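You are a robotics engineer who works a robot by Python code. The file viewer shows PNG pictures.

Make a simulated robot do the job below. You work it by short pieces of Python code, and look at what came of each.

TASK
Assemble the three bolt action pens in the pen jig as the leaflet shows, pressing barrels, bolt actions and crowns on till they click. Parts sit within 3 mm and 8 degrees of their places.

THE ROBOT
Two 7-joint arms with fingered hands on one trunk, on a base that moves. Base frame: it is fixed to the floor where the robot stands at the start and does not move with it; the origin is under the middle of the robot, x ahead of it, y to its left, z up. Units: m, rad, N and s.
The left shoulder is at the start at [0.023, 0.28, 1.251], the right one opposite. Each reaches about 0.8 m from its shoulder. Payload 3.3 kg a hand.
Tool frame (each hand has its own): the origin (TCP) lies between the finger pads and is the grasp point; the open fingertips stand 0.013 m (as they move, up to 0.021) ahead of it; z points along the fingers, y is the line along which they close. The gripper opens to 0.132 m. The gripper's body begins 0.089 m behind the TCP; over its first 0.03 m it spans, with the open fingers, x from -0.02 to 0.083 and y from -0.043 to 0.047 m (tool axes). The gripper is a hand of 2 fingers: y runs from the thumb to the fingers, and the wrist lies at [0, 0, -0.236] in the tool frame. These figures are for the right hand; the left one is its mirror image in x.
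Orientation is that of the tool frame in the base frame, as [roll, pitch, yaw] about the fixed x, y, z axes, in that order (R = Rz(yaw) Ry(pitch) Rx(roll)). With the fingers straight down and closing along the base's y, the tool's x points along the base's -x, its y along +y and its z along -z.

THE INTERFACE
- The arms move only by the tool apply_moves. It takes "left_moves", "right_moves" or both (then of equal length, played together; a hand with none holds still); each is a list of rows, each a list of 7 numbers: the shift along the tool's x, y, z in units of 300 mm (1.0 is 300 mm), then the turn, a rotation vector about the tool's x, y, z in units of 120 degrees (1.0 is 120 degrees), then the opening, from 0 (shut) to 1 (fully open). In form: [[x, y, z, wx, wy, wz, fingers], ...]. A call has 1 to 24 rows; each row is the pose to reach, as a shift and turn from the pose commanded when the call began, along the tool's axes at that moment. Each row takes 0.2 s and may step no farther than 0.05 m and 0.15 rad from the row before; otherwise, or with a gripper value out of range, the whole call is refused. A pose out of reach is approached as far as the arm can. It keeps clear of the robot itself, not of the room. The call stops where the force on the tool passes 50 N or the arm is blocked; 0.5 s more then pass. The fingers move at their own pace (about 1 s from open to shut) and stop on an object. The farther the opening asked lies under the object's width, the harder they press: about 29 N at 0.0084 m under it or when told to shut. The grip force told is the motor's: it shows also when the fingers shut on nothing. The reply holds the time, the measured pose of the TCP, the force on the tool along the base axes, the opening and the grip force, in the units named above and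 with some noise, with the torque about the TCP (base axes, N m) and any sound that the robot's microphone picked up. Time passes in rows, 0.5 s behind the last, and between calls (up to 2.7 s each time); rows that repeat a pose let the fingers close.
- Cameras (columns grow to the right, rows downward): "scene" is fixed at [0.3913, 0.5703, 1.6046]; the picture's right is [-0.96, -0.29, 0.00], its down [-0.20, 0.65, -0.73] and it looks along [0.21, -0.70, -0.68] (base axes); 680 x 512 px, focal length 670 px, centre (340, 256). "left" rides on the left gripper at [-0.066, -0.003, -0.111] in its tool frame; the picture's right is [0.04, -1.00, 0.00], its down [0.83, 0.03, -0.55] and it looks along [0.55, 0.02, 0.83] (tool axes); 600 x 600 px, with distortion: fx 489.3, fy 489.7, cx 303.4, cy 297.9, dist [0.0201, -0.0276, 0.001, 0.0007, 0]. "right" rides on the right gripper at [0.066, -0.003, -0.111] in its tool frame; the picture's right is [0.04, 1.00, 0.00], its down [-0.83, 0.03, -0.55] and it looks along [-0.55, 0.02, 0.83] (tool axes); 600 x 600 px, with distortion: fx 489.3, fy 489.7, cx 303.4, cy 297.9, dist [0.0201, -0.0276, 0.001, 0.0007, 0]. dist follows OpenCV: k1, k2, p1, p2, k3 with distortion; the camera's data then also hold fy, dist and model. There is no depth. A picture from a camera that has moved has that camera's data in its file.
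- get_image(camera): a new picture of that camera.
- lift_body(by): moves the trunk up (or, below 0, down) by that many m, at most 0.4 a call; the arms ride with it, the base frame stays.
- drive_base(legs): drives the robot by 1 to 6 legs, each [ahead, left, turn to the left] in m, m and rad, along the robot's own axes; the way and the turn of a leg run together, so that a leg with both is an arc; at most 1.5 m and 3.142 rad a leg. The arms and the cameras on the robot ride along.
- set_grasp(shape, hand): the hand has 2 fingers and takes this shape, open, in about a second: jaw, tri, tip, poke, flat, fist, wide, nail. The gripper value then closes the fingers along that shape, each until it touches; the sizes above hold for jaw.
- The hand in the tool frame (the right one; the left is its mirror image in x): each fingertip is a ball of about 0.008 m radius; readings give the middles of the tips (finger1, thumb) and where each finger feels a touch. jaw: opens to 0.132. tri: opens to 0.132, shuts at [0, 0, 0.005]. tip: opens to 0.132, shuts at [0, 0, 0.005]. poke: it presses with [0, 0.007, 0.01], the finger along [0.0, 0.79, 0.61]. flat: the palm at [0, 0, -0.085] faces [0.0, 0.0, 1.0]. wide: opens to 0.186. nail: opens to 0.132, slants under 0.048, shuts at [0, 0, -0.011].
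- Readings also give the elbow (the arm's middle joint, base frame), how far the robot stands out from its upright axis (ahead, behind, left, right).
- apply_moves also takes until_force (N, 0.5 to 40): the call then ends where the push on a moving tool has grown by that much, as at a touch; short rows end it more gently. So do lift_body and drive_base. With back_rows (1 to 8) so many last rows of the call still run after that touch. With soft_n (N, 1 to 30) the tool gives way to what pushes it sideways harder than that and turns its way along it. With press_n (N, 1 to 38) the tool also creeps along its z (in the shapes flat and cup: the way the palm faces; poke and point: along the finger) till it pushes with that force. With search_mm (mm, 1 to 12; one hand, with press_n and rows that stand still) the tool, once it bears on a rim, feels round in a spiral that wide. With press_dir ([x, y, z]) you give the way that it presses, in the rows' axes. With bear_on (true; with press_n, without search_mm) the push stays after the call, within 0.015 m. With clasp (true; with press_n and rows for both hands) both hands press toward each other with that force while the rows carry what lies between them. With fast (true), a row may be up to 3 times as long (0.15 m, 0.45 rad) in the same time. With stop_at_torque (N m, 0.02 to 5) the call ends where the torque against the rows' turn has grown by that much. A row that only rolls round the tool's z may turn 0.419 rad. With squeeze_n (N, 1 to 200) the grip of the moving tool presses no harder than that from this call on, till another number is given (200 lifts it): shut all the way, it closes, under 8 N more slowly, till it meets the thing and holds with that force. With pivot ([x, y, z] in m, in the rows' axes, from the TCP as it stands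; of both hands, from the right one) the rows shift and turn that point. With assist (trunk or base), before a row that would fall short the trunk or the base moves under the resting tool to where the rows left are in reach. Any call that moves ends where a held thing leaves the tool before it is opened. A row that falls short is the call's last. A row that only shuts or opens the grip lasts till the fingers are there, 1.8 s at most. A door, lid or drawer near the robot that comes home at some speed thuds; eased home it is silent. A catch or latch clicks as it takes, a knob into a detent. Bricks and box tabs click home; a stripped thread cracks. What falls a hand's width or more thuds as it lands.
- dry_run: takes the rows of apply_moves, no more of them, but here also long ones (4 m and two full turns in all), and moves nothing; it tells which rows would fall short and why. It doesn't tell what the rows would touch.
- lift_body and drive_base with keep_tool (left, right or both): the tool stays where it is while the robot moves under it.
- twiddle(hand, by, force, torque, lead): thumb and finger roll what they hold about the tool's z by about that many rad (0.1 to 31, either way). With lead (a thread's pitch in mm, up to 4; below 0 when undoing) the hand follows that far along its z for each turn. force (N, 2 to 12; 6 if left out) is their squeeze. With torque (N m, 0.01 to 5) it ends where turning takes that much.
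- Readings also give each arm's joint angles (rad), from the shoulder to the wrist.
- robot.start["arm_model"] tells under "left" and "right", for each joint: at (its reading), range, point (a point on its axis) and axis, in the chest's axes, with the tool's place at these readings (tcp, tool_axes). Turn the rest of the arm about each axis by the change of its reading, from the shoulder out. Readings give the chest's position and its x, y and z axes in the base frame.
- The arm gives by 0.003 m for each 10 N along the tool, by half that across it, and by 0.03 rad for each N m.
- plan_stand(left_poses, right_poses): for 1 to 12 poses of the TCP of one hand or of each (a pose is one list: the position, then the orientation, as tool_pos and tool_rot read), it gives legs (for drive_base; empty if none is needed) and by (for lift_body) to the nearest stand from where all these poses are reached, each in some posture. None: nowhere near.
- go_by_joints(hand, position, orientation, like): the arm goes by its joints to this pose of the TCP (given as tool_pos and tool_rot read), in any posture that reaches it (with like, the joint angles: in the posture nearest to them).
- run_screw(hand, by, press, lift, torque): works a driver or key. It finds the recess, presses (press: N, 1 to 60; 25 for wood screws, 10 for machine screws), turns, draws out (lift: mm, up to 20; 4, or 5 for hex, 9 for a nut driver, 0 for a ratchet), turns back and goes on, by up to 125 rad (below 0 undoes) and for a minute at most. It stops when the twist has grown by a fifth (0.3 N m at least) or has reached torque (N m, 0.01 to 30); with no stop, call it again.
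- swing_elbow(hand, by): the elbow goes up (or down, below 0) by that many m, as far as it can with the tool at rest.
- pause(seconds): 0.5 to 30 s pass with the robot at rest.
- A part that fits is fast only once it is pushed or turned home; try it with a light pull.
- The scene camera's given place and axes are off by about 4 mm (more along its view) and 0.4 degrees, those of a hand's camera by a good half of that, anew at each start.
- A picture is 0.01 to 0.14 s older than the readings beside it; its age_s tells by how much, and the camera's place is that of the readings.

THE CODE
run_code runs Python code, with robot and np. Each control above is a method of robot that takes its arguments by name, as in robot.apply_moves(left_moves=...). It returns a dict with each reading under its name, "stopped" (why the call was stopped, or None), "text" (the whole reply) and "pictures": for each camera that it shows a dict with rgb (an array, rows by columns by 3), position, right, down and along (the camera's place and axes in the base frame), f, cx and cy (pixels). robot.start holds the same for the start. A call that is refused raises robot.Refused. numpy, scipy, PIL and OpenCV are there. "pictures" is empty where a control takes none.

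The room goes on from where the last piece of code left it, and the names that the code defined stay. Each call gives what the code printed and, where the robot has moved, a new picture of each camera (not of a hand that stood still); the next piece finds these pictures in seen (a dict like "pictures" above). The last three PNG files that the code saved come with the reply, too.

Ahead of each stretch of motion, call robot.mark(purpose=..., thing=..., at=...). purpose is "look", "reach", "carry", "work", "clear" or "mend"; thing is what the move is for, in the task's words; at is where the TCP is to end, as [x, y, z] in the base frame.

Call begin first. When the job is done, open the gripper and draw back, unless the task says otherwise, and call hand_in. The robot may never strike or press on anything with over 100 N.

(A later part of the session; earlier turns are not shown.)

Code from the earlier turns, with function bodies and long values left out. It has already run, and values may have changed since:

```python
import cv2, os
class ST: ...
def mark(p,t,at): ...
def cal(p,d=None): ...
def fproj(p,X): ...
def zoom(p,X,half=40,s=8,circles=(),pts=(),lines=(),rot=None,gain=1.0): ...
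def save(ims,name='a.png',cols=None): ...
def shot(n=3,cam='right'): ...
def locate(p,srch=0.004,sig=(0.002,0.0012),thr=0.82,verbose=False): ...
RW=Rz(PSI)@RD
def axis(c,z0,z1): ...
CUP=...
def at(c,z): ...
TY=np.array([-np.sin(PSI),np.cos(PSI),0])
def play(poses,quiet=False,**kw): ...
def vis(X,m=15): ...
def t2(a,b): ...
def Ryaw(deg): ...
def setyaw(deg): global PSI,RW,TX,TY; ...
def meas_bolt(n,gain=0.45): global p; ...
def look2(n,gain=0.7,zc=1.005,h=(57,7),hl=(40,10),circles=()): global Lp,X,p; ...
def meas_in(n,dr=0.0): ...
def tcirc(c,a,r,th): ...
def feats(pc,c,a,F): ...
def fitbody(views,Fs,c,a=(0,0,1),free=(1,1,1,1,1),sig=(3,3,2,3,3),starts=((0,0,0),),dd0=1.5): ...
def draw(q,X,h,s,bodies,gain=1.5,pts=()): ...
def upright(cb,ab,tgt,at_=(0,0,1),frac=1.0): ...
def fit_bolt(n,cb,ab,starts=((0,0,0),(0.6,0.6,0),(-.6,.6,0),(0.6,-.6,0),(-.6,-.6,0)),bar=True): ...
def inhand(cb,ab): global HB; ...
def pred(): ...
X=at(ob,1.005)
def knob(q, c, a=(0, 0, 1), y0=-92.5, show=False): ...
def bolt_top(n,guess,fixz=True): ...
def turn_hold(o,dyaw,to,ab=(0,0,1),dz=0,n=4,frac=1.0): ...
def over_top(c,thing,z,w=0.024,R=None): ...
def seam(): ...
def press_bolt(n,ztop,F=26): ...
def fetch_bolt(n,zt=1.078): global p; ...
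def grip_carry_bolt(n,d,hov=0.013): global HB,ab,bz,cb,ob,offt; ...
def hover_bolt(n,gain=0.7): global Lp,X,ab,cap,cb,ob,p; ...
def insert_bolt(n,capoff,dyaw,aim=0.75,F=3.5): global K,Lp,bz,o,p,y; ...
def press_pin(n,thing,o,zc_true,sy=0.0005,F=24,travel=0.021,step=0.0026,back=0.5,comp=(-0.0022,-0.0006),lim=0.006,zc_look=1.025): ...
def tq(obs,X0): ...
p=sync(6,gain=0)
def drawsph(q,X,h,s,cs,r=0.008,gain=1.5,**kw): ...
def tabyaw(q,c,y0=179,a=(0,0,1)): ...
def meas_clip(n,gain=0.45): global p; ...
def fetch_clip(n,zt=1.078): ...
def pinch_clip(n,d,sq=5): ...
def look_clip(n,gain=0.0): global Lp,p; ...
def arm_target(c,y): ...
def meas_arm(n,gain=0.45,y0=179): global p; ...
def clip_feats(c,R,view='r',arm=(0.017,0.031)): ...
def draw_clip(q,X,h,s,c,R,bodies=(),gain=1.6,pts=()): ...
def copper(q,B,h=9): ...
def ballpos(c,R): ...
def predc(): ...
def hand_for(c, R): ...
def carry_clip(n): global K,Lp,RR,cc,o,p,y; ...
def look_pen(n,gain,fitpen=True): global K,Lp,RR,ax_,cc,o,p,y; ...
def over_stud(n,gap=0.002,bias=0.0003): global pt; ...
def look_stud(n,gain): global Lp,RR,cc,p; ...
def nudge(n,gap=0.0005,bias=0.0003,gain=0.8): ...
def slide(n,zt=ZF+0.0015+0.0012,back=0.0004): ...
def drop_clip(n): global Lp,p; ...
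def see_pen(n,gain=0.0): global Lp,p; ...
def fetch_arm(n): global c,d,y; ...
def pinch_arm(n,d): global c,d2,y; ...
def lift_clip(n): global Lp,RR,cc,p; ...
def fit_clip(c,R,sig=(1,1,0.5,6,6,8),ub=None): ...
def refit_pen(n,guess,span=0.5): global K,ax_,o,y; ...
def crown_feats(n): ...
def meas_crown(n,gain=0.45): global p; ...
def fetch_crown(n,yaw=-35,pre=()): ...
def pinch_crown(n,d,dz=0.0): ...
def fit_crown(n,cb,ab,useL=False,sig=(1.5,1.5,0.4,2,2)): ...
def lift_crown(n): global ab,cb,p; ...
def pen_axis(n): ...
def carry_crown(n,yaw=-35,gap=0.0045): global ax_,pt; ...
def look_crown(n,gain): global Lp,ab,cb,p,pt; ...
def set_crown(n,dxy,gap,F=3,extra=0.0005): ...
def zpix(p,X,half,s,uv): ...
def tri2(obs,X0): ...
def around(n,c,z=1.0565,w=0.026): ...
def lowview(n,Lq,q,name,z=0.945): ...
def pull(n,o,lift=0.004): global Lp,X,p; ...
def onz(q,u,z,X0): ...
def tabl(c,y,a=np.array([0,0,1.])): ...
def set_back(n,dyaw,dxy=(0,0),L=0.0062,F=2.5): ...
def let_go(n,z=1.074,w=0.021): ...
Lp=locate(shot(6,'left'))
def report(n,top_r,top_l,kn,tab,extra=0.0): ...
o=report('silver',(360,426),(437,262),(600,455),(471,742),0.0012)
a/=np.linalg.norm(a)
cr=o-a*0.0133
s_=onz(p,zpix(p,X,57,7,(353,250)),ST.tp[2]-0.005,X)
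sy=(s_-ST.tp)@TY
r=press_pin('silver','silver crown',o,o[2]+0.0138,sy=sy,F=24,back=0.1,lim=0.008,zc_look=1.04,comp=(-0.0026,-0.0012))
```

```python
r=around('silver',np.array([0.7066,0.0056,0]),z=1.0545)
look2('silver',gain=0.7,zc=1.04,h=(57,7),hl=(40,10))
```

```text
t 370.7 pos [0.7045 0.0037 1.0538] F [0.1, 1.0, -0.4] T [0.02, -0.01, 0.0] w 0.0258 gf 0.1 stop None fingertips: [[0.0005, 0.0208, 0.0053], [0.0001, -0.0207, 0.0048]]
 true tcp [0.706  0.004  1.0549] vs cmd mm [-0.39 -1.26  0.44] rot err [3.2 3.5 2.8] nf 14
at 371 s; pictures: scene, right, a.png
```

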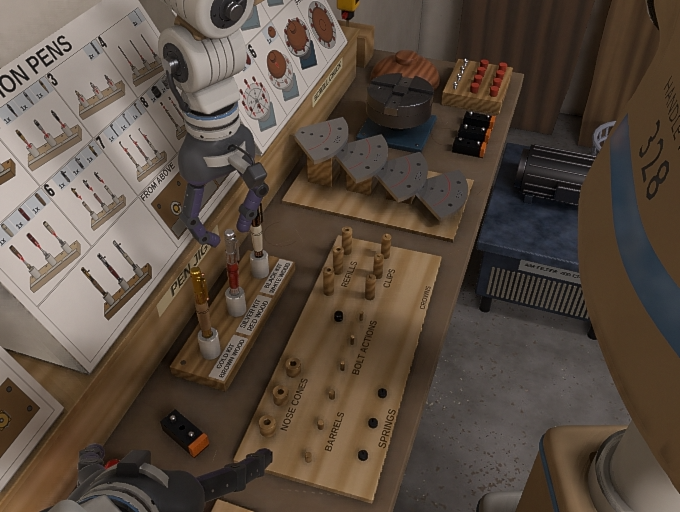

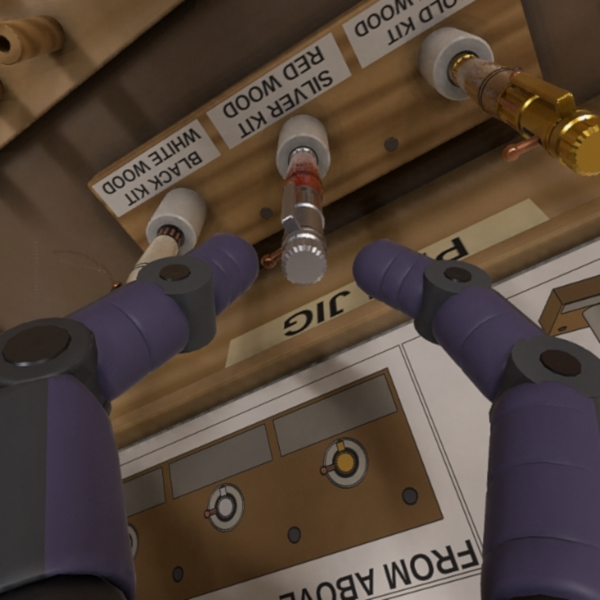

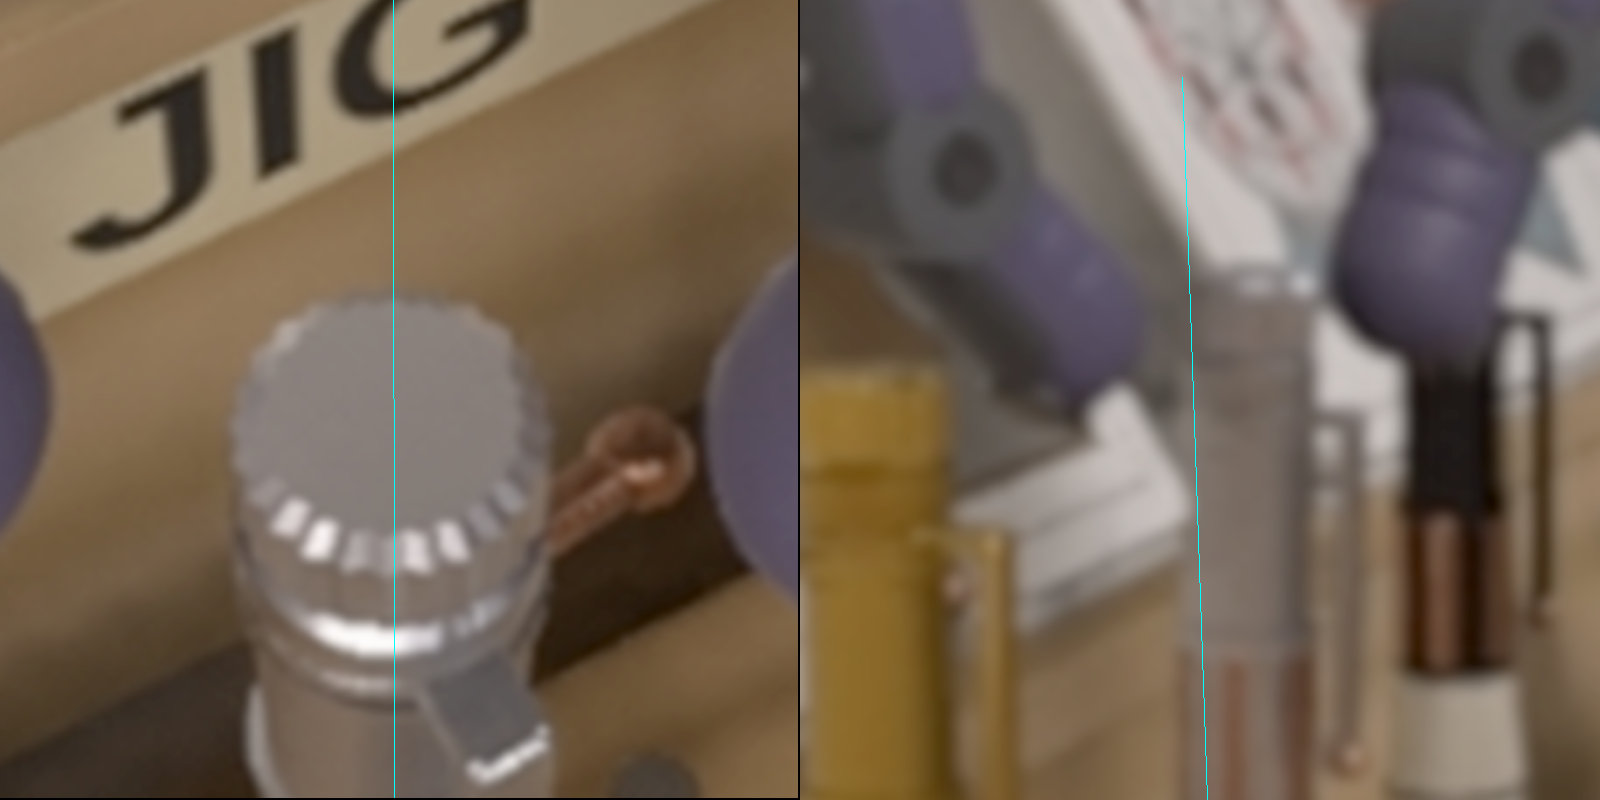

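```python
o=report('silver',(392,415),(448,272),(641,457),(508,757))
L0=Lp; p0=p
r=pull('silver',o)
a=lowview('silver',L0,p0,''); b=lowview('silver',Lp,p,'')
save([a[1],b[1]],'b.png')
```

```text
top [0.7052 0.0048 1.0523] off [-6.9   4.46] res [-0.02 -0.02  0.13  0.05]
knob r 13.48 yaw 271.8
tab r 10.32 yaw 174.4
t 371.9 pos [0.7046 0.0019 1.0539] F [0.5, 0.2, -0.4] T [0.01, 0.0, 0.01] w 0.0096 gf 5.8 stop None fingertips: [[0.0004, 0.0125, 0.0047], [0.0003, -0.0124, 0.0041]] | touch: [[-0.0002, 0.0061, 0.0047], [0.0001, -0.0063, 0.0036]]
t 373.0 pos [0.7106 0.0011 1.0583] F [0.6, -0.2, -0.1] T [0.0, -0.02, -0.01] w 0.0096 gf 6.1 stop None fingertips: [[0.0004, 0.0125, 0.0047], [0.0003, -0.0124, 0.0041]] | touch: [[0.0, 0.0054, 0.0043], [-0.0003, -0.006, 0.0039]]
 true tcp [0.7112 0.0013 1.0574] vs cmd mm [-0.77  0.98 -1.21] rot err [3.7 3.1 3.2] nf 12
at 373 s; pictures: scene, right, a.png, b.png
```

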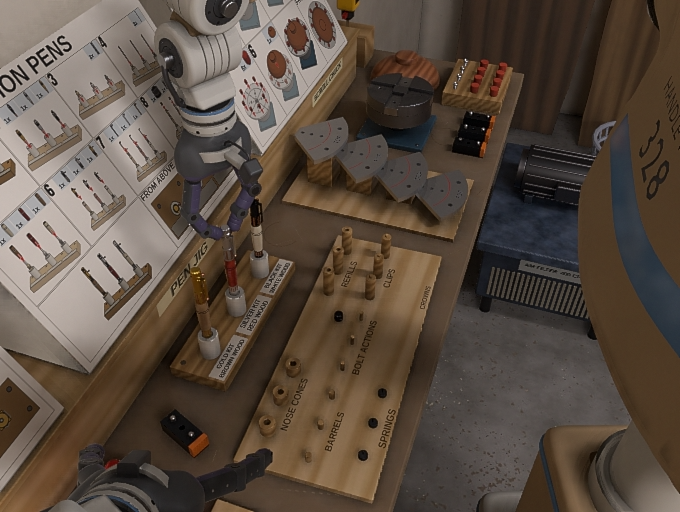

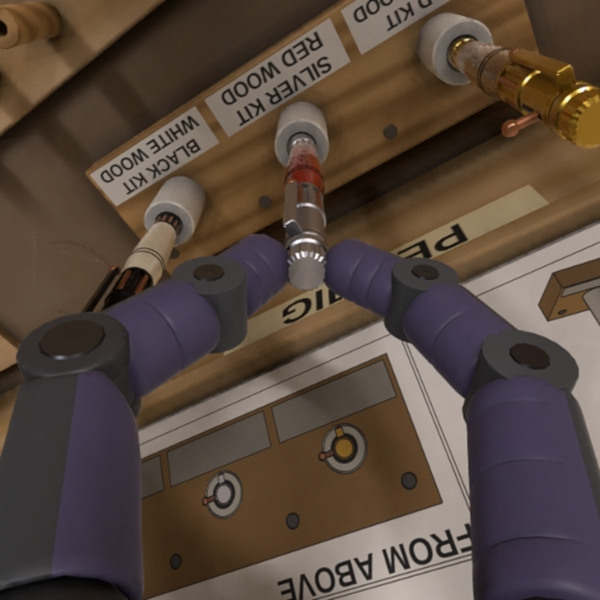

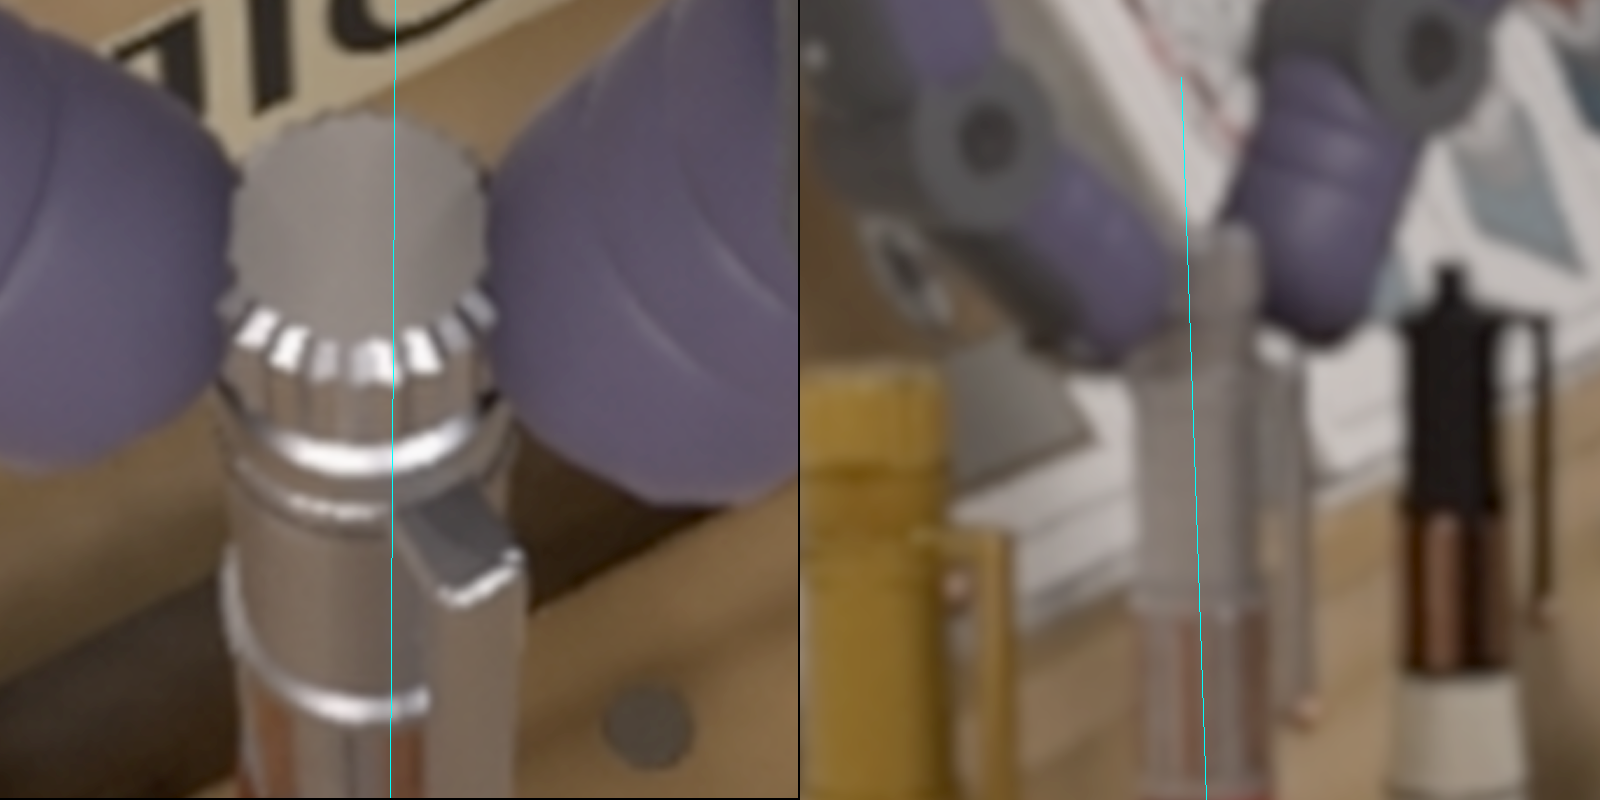

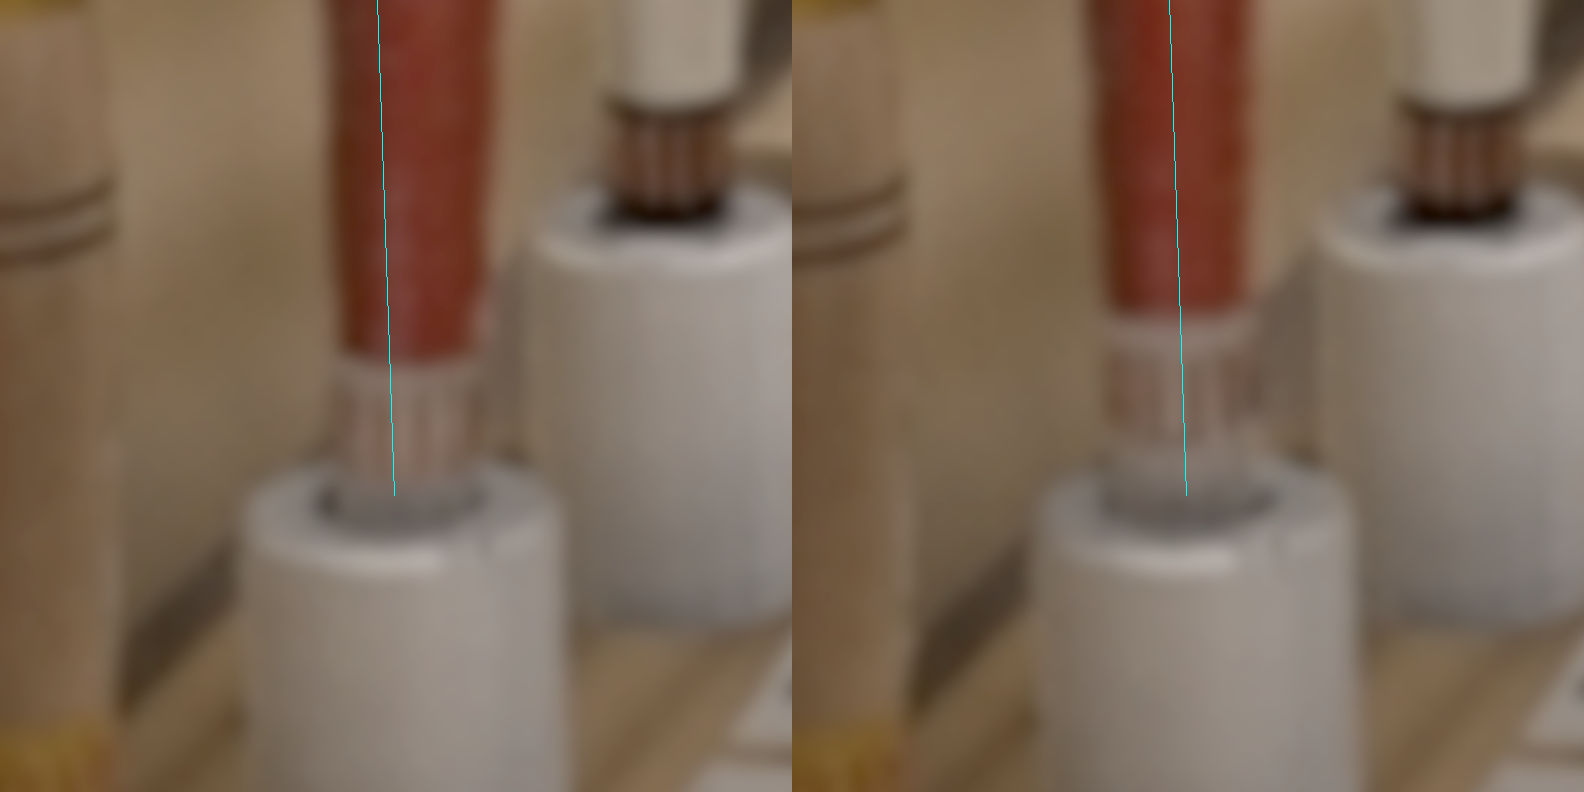

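```python
o2=report('silver',(358,229),(405,226),None,(482,586))
a=np.array([0,0,1.]); cr=o2-a*0.0121
save([zoom(p,cr,57,7,lines=tabl(cr,y,a),circles=[(o2,0.00495),(cr,0.00615)],gain=1.3) for y in (177.5,174)],'b.png')
```

```text
top [0.7112 0.0024 1.0568] off [-0.87  2.13] res [-0.16 -0.18  1.13  0.42]
tab r 10.34 yaw 174.7
at 373 s; pictures: b.png
```

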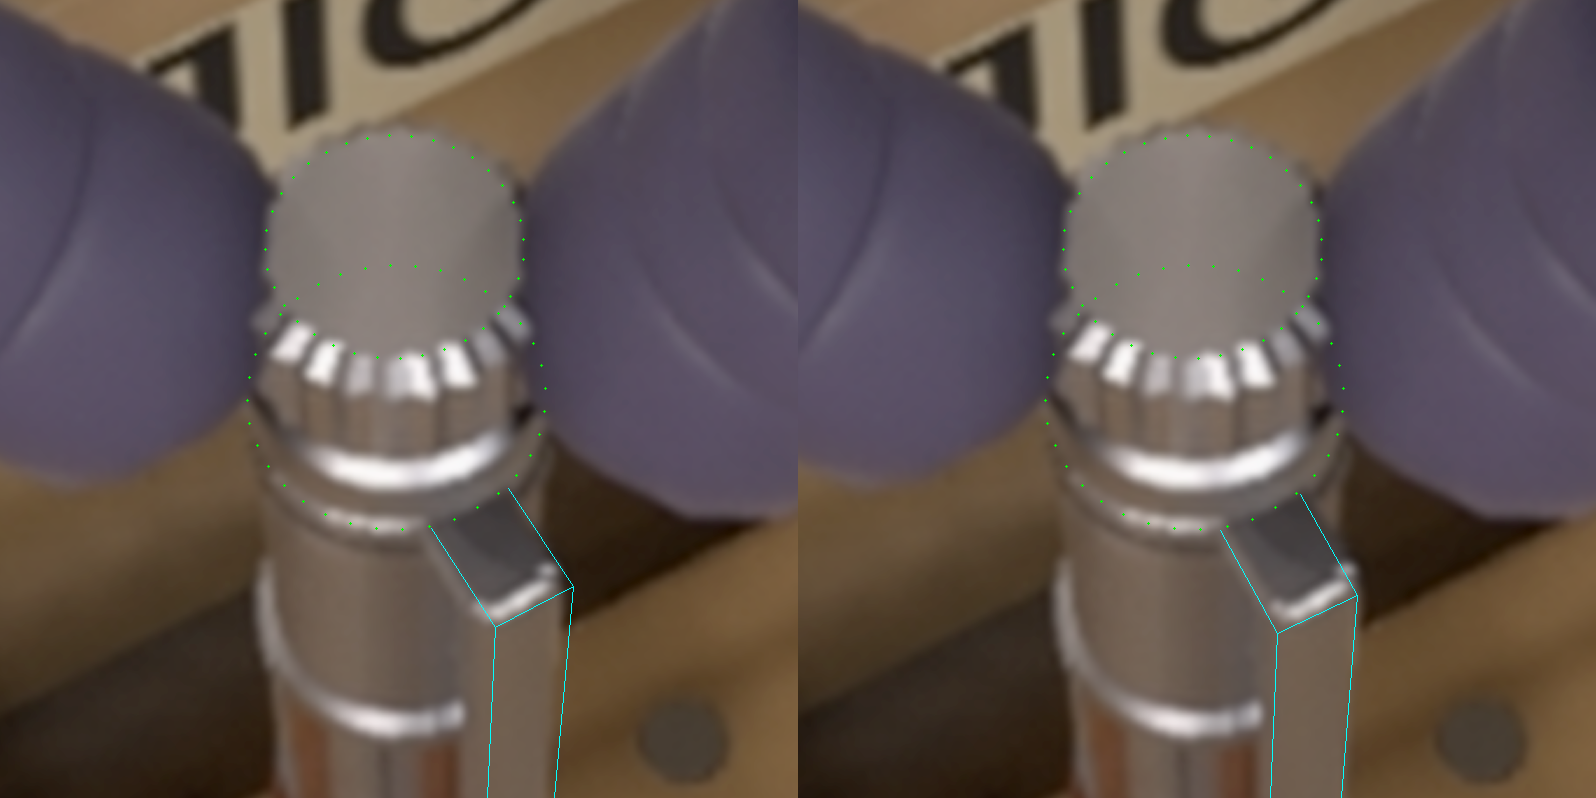

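```python
r=set_back('silver',-1.0,dxy=(-0.0002,-0.0012),L=0.0068)
```

```text
t 374.7 pos [ 0.7107 -0.0017  1.0538] F [0.0, -1.3, -0.1] T [-0.02, -0.01, 0.02] w 0.0097 gf 6.1 stop stopped in row 5 (right hand): the force on the tool changed by as much as was asked; the commanded pose now lies on the row's line, as far along as the tool got fingertips: [[0.0004, 0.0125, 0.0047], [0.0003, -0.0124, 0.0041]] | touch: [[-0.0001, 0.0063, 0.0054], [0.0, -0.0057, 0.0038]]
 true tcp [0.712  0.     1.0537] vs cmd mm [ 1.35  1.73 -0.11] rot err [ 0.2  0.9 -0.6] nf 12
at 375 s; pictures: scene, right, a.png
```

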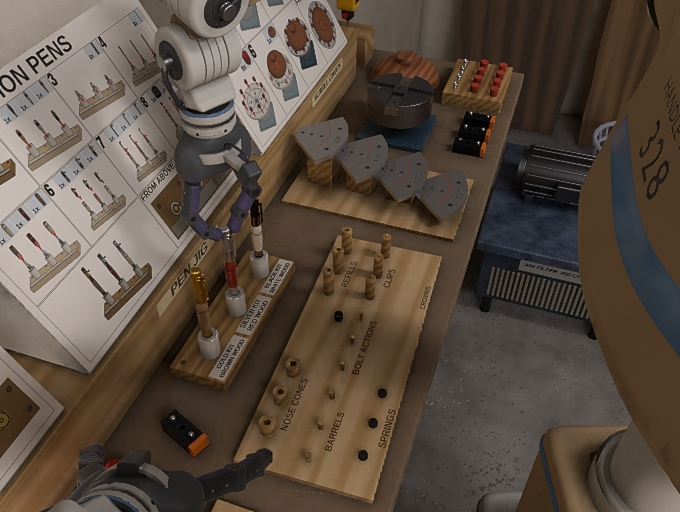

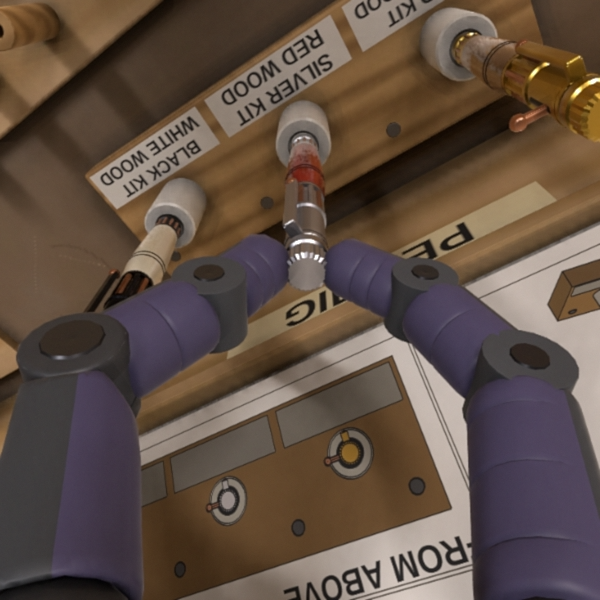

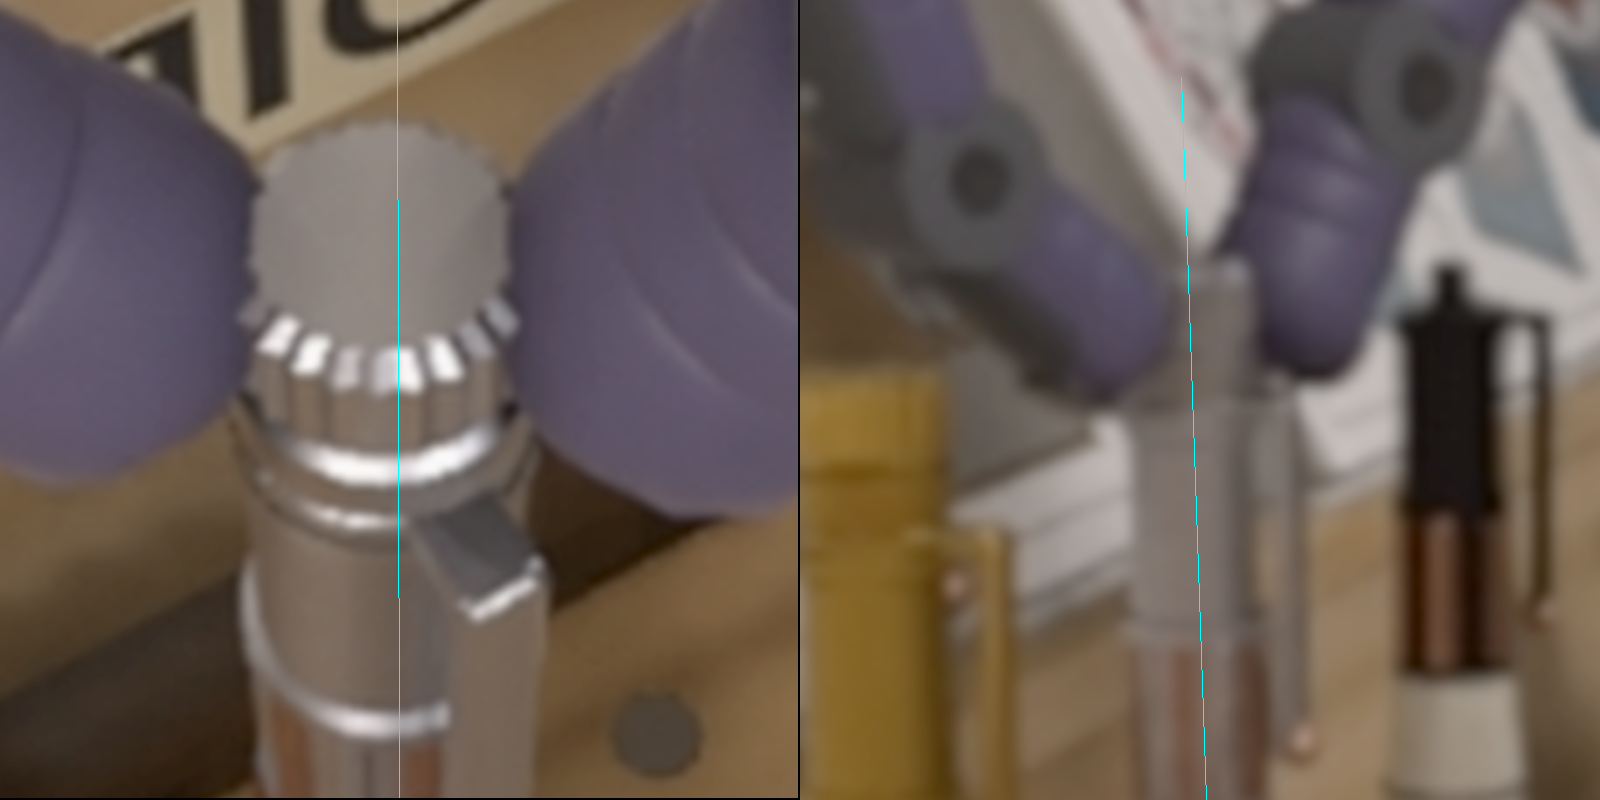

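```python
r=let_go('silver')
save([lowview('silver',L0,p0,'')[1],lowview('silver',Lp,p,'')[1]],'b.png')
```

```text
t 376.3 pos [0.7114 0.0001 1.0736] F [-0.7, -1.1, 0.4] T [-0.02, 0.02, -0.02] w 0.0212 gf 0.2 stop None fingertips: [[0.0004, 0.0178, 0.0054], [-0.0008, -0.0195, 0.0056]]
 true tcp [0.712  0.001  1.0741] vs cmd mm [0.6  1.86 0.11] rot err [ 1.5 -0.4 -0.2] nf 14
at 376 s; pictures: scene, right, a.png, b.png
```

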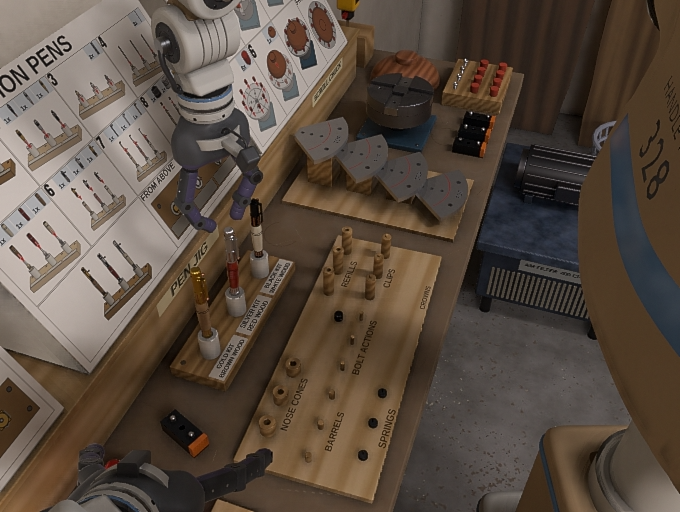

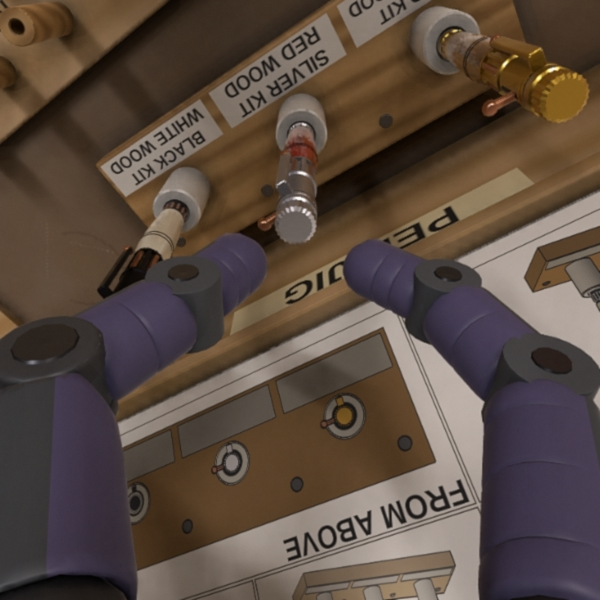

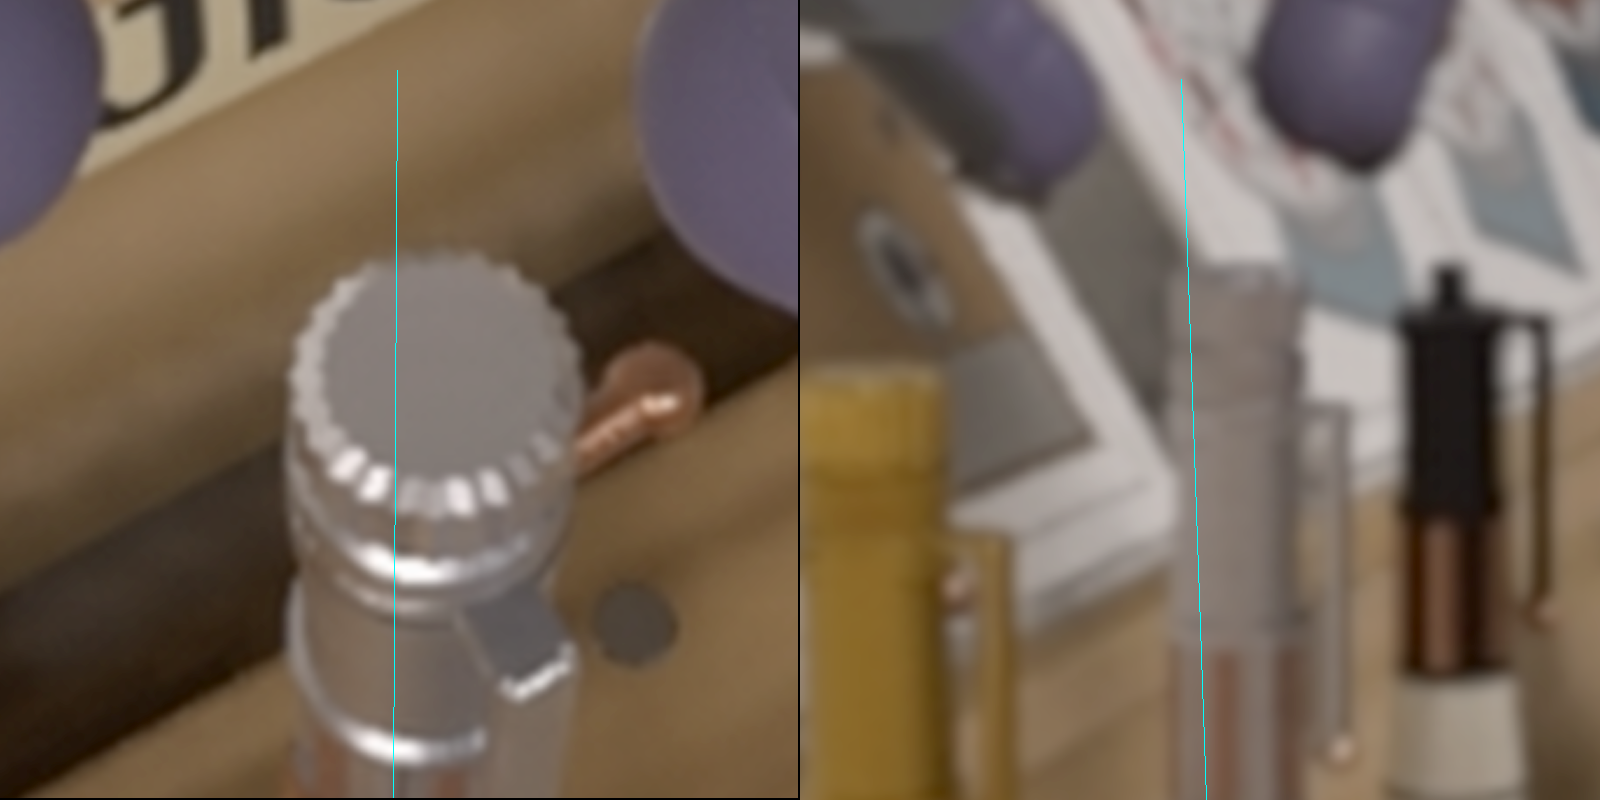

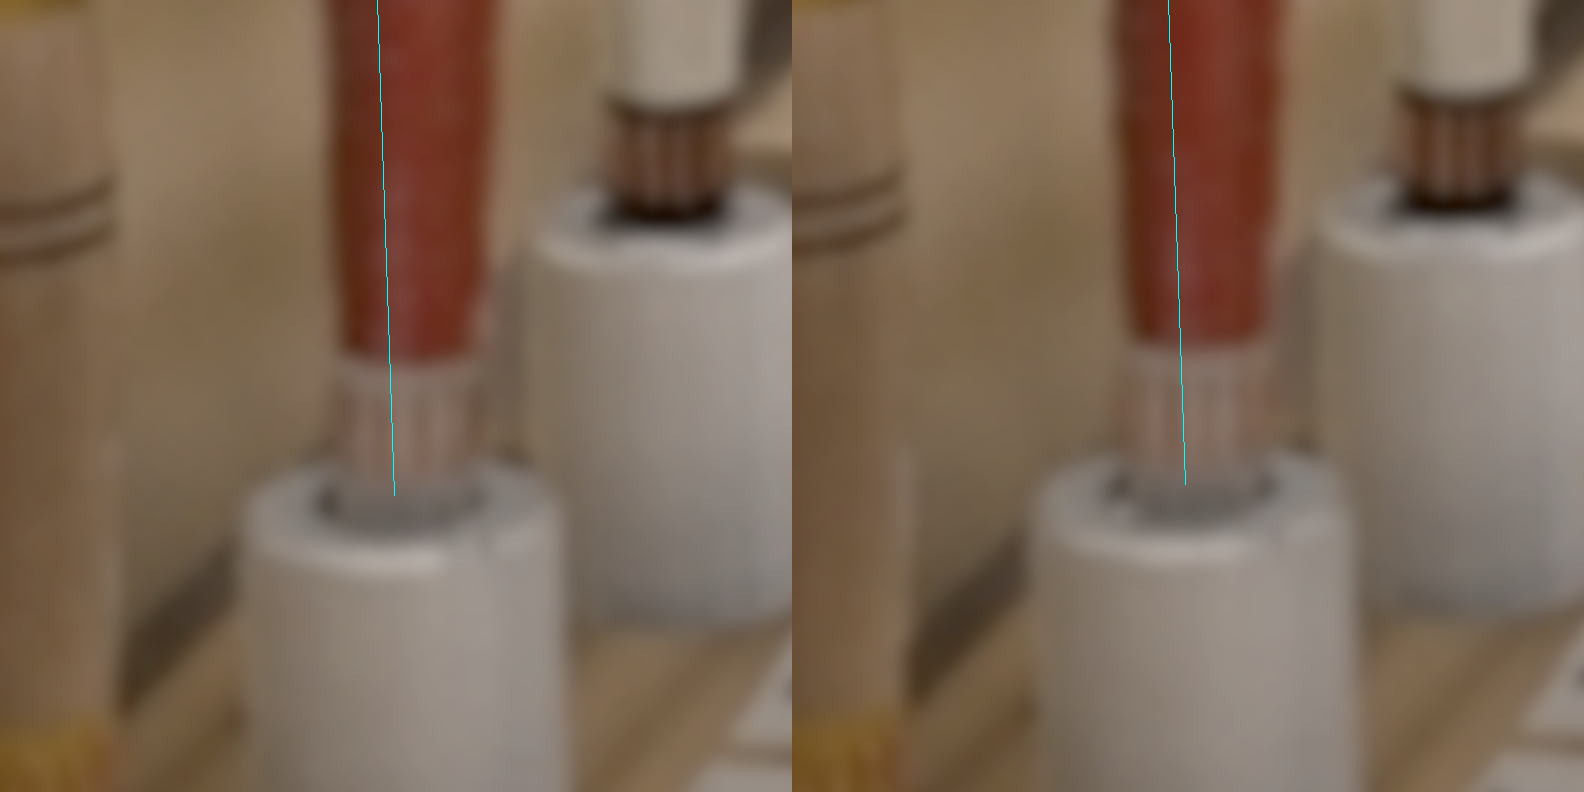

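```python
o=report('silver',(440,366),(436,269),(653,390),(538,672))
Y=at(CUP['silver'],0.9365)
save([zoom(p,Y,40,10,lines=axis(CUP['silver'],0.9365,1.07),circles=[(Y,0.0075),(Y,0.0125)],gain=1.4),zoom(p,at(CUP['gold'],0.9365),40,10,lines=axis(CUP['gold'],0.9365,1.07),circles=[(at(CUP['gold'],0.9365),0.0075)],gain=1.4)],'b.png')
```

```text
top [0.7074 0.0011 1.0523] off [-4.69  0.84] res [-0.04 -0.04  0.23  0.06]
knob r 13.21 yaw 270.2
tab r 10.33 yaw 173.2
at 376 s; pictures: b.png
```

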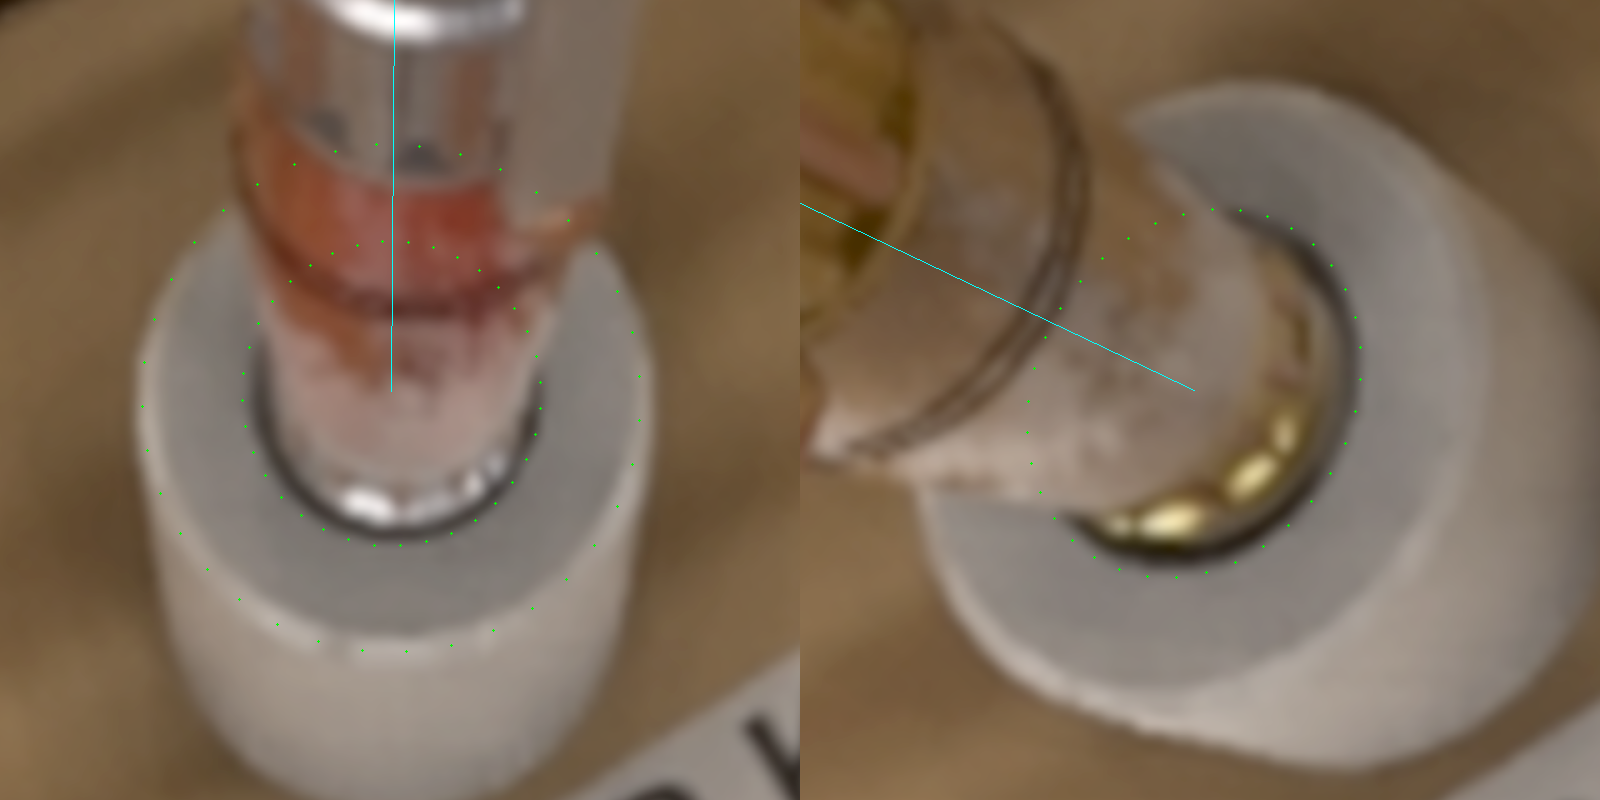

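```python
def rect(q,c,a,half=0.017,s=24000,gain=1.2):
    pc=cal(q); n=int(2*half*s); g=(np.arange(n)-n/2+.5)/s
    ex=np.array([1.,0,0]); ex-=a*(ex@a); ex/=np.linalg.norm(ex); ey=np.cross(a,ex)
    U,V=np.meshgrid(g,g)   # picture right = -y, up = +x
    P_=c+(-V)[...,None]*ex+(-U)[...,None]*ey
    u=fproj(pc,P_.reshape(-1,3)).reshape(n,n,2).astype(np.float32)
    im=cv2.remap(q['rgb'],u[...,0],u[...,1],cv2.INTER_LANCZOS4); im=(255*(np.clip(im,0,255)/255.)**(1/gain)).astype(np.uint8)
    return np.ascontiguousarray(im),n,s
def rect_o(q,c,a,yaws,rad=()):
    im,n,s=rect(q,c,a); T=lambda x,y:(int(round(n/2-y*s)),int(round(n/2-x*s)))
    for y in yaws:
        e=np.array([np.cos(np.radians(y)),np.sin(np.radians(y))]); f=np.array([-e[1],e[0]])
        for w in (-.0025,.0025): cv2.line(im,T(*(e*.005+f*w)),T(*(e*.016+f*w)),(0,255,255),1)
    for r_ in rad:
        for t in np.linspace(0,2*np.pi,48,endpoint=False): cv2.circle(im,T(r_*np.cos(t),r_*np.sin(t)),1,(0,255,0),-1)
    return im
pp=locate(shot(12))
a=o-at(CUP['silver'],0.918); a/=np.linalg.norm(a)
og=np.array([0.7158,0.0797,1.0524]); ag=np.array([0,0,1.])
save([rect_o(pp,o-a*0.0122,a,[177.45],[0.00615]),rect_o(pp,og-ag*0.0122,ag,[177.45],[0.00615])],'b.png')
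save([rect_o(pp,o-a*0.0196,a,[267.45],[0.0065,0.0135]),rect_o(pp,og-ag*0.0196,ag,[267.45],[0.0065,0.0135])],'a.png')
```

```text
at 376 s; pictures: b.png, a.png
```

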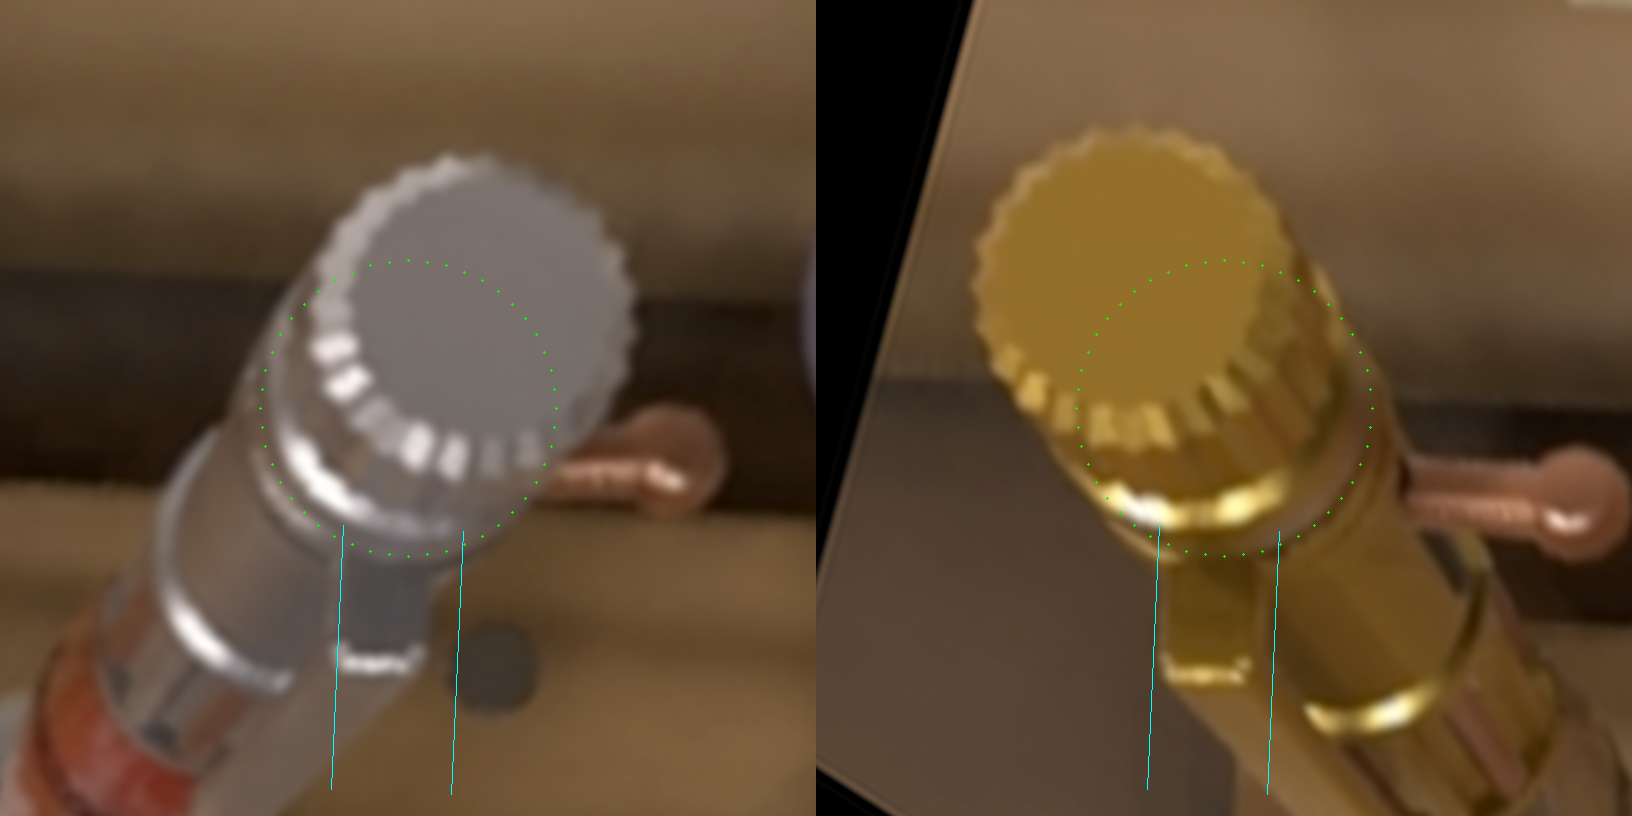

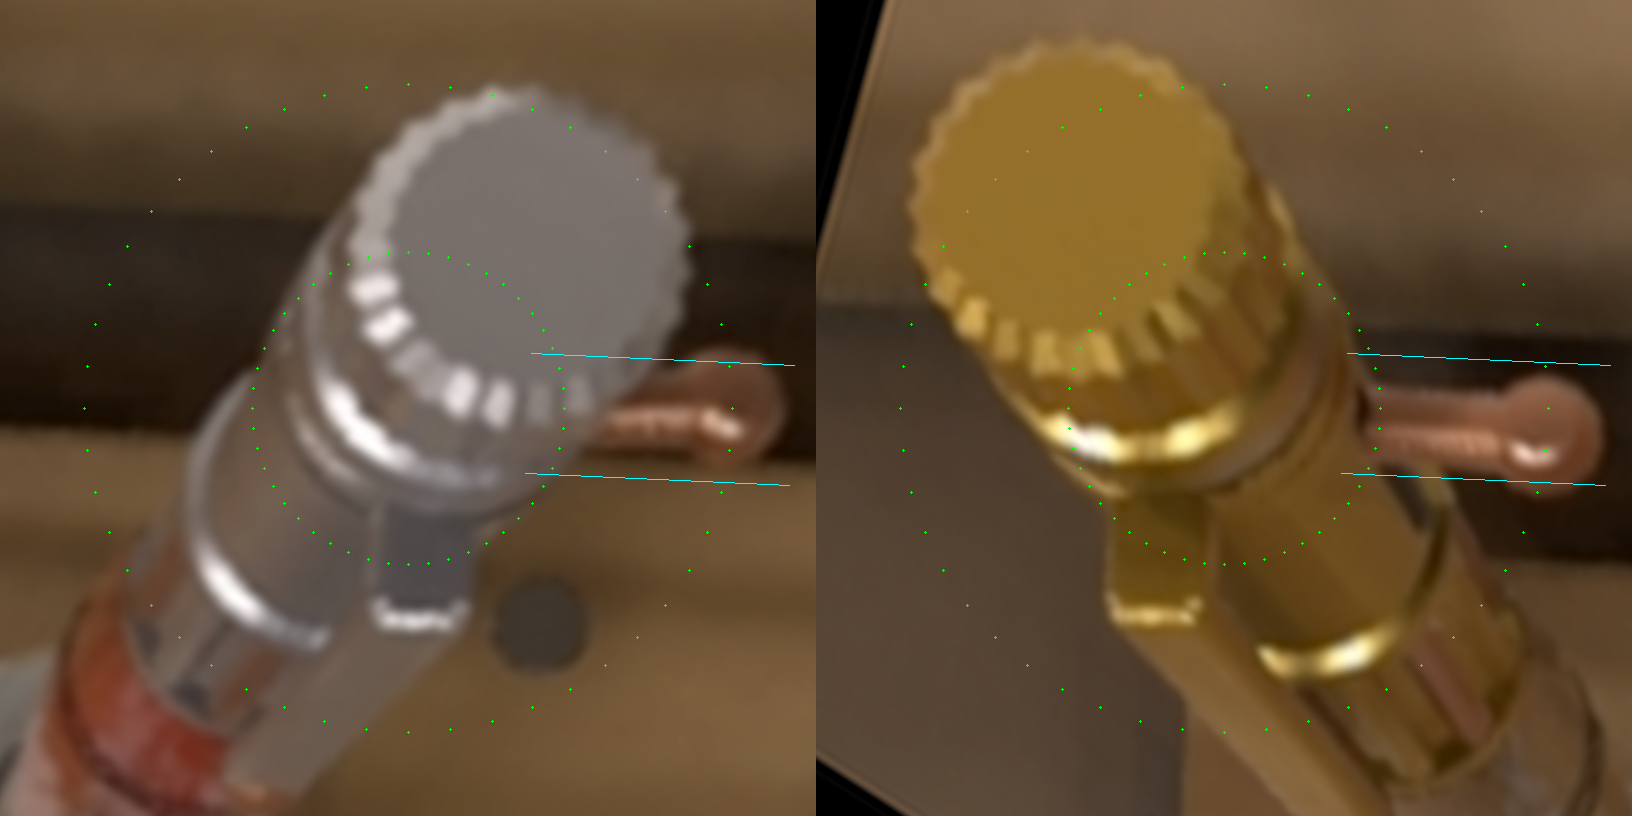

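```python
setyaw(-35)
mark('mend','silver pen',at(o,1.0545))
h=np.r_[o[:2],0]-0.0004*TY+np.array([-0.0004,0,0])
r=play([(at(h,1.069),RW,ST.g),(at(h,1.061),RW,ST.g),(at(h,1.0545),RW,ST.g)])
look2('silver',gain=0.7,zc=1.04,h=(57,7),hl=(40,10)); print(ST.cR.T@(o-ST.tp)*1e3)
```

```text
t 377.5 pos [0.7059 0.0004 1.0526] F [0.4, 0.8, 0.0] T [0.01, -0.04, 0.01] w 0.0212 gf 0.0 stop None fingertips: [[0.0004, 0.0178, 0.0054], [-0.0008, -0.0195, 0.0056]]
 true tcp [0.706  0.0015 1.0531] vs cmd mm [-0.78  0.71 -1.44] rot err [-0.3 -0.4 -7.5] nf 13
[-1.3766  0.4925  0.748 ]
at 378 s; pictures: scene, right, a.png
```

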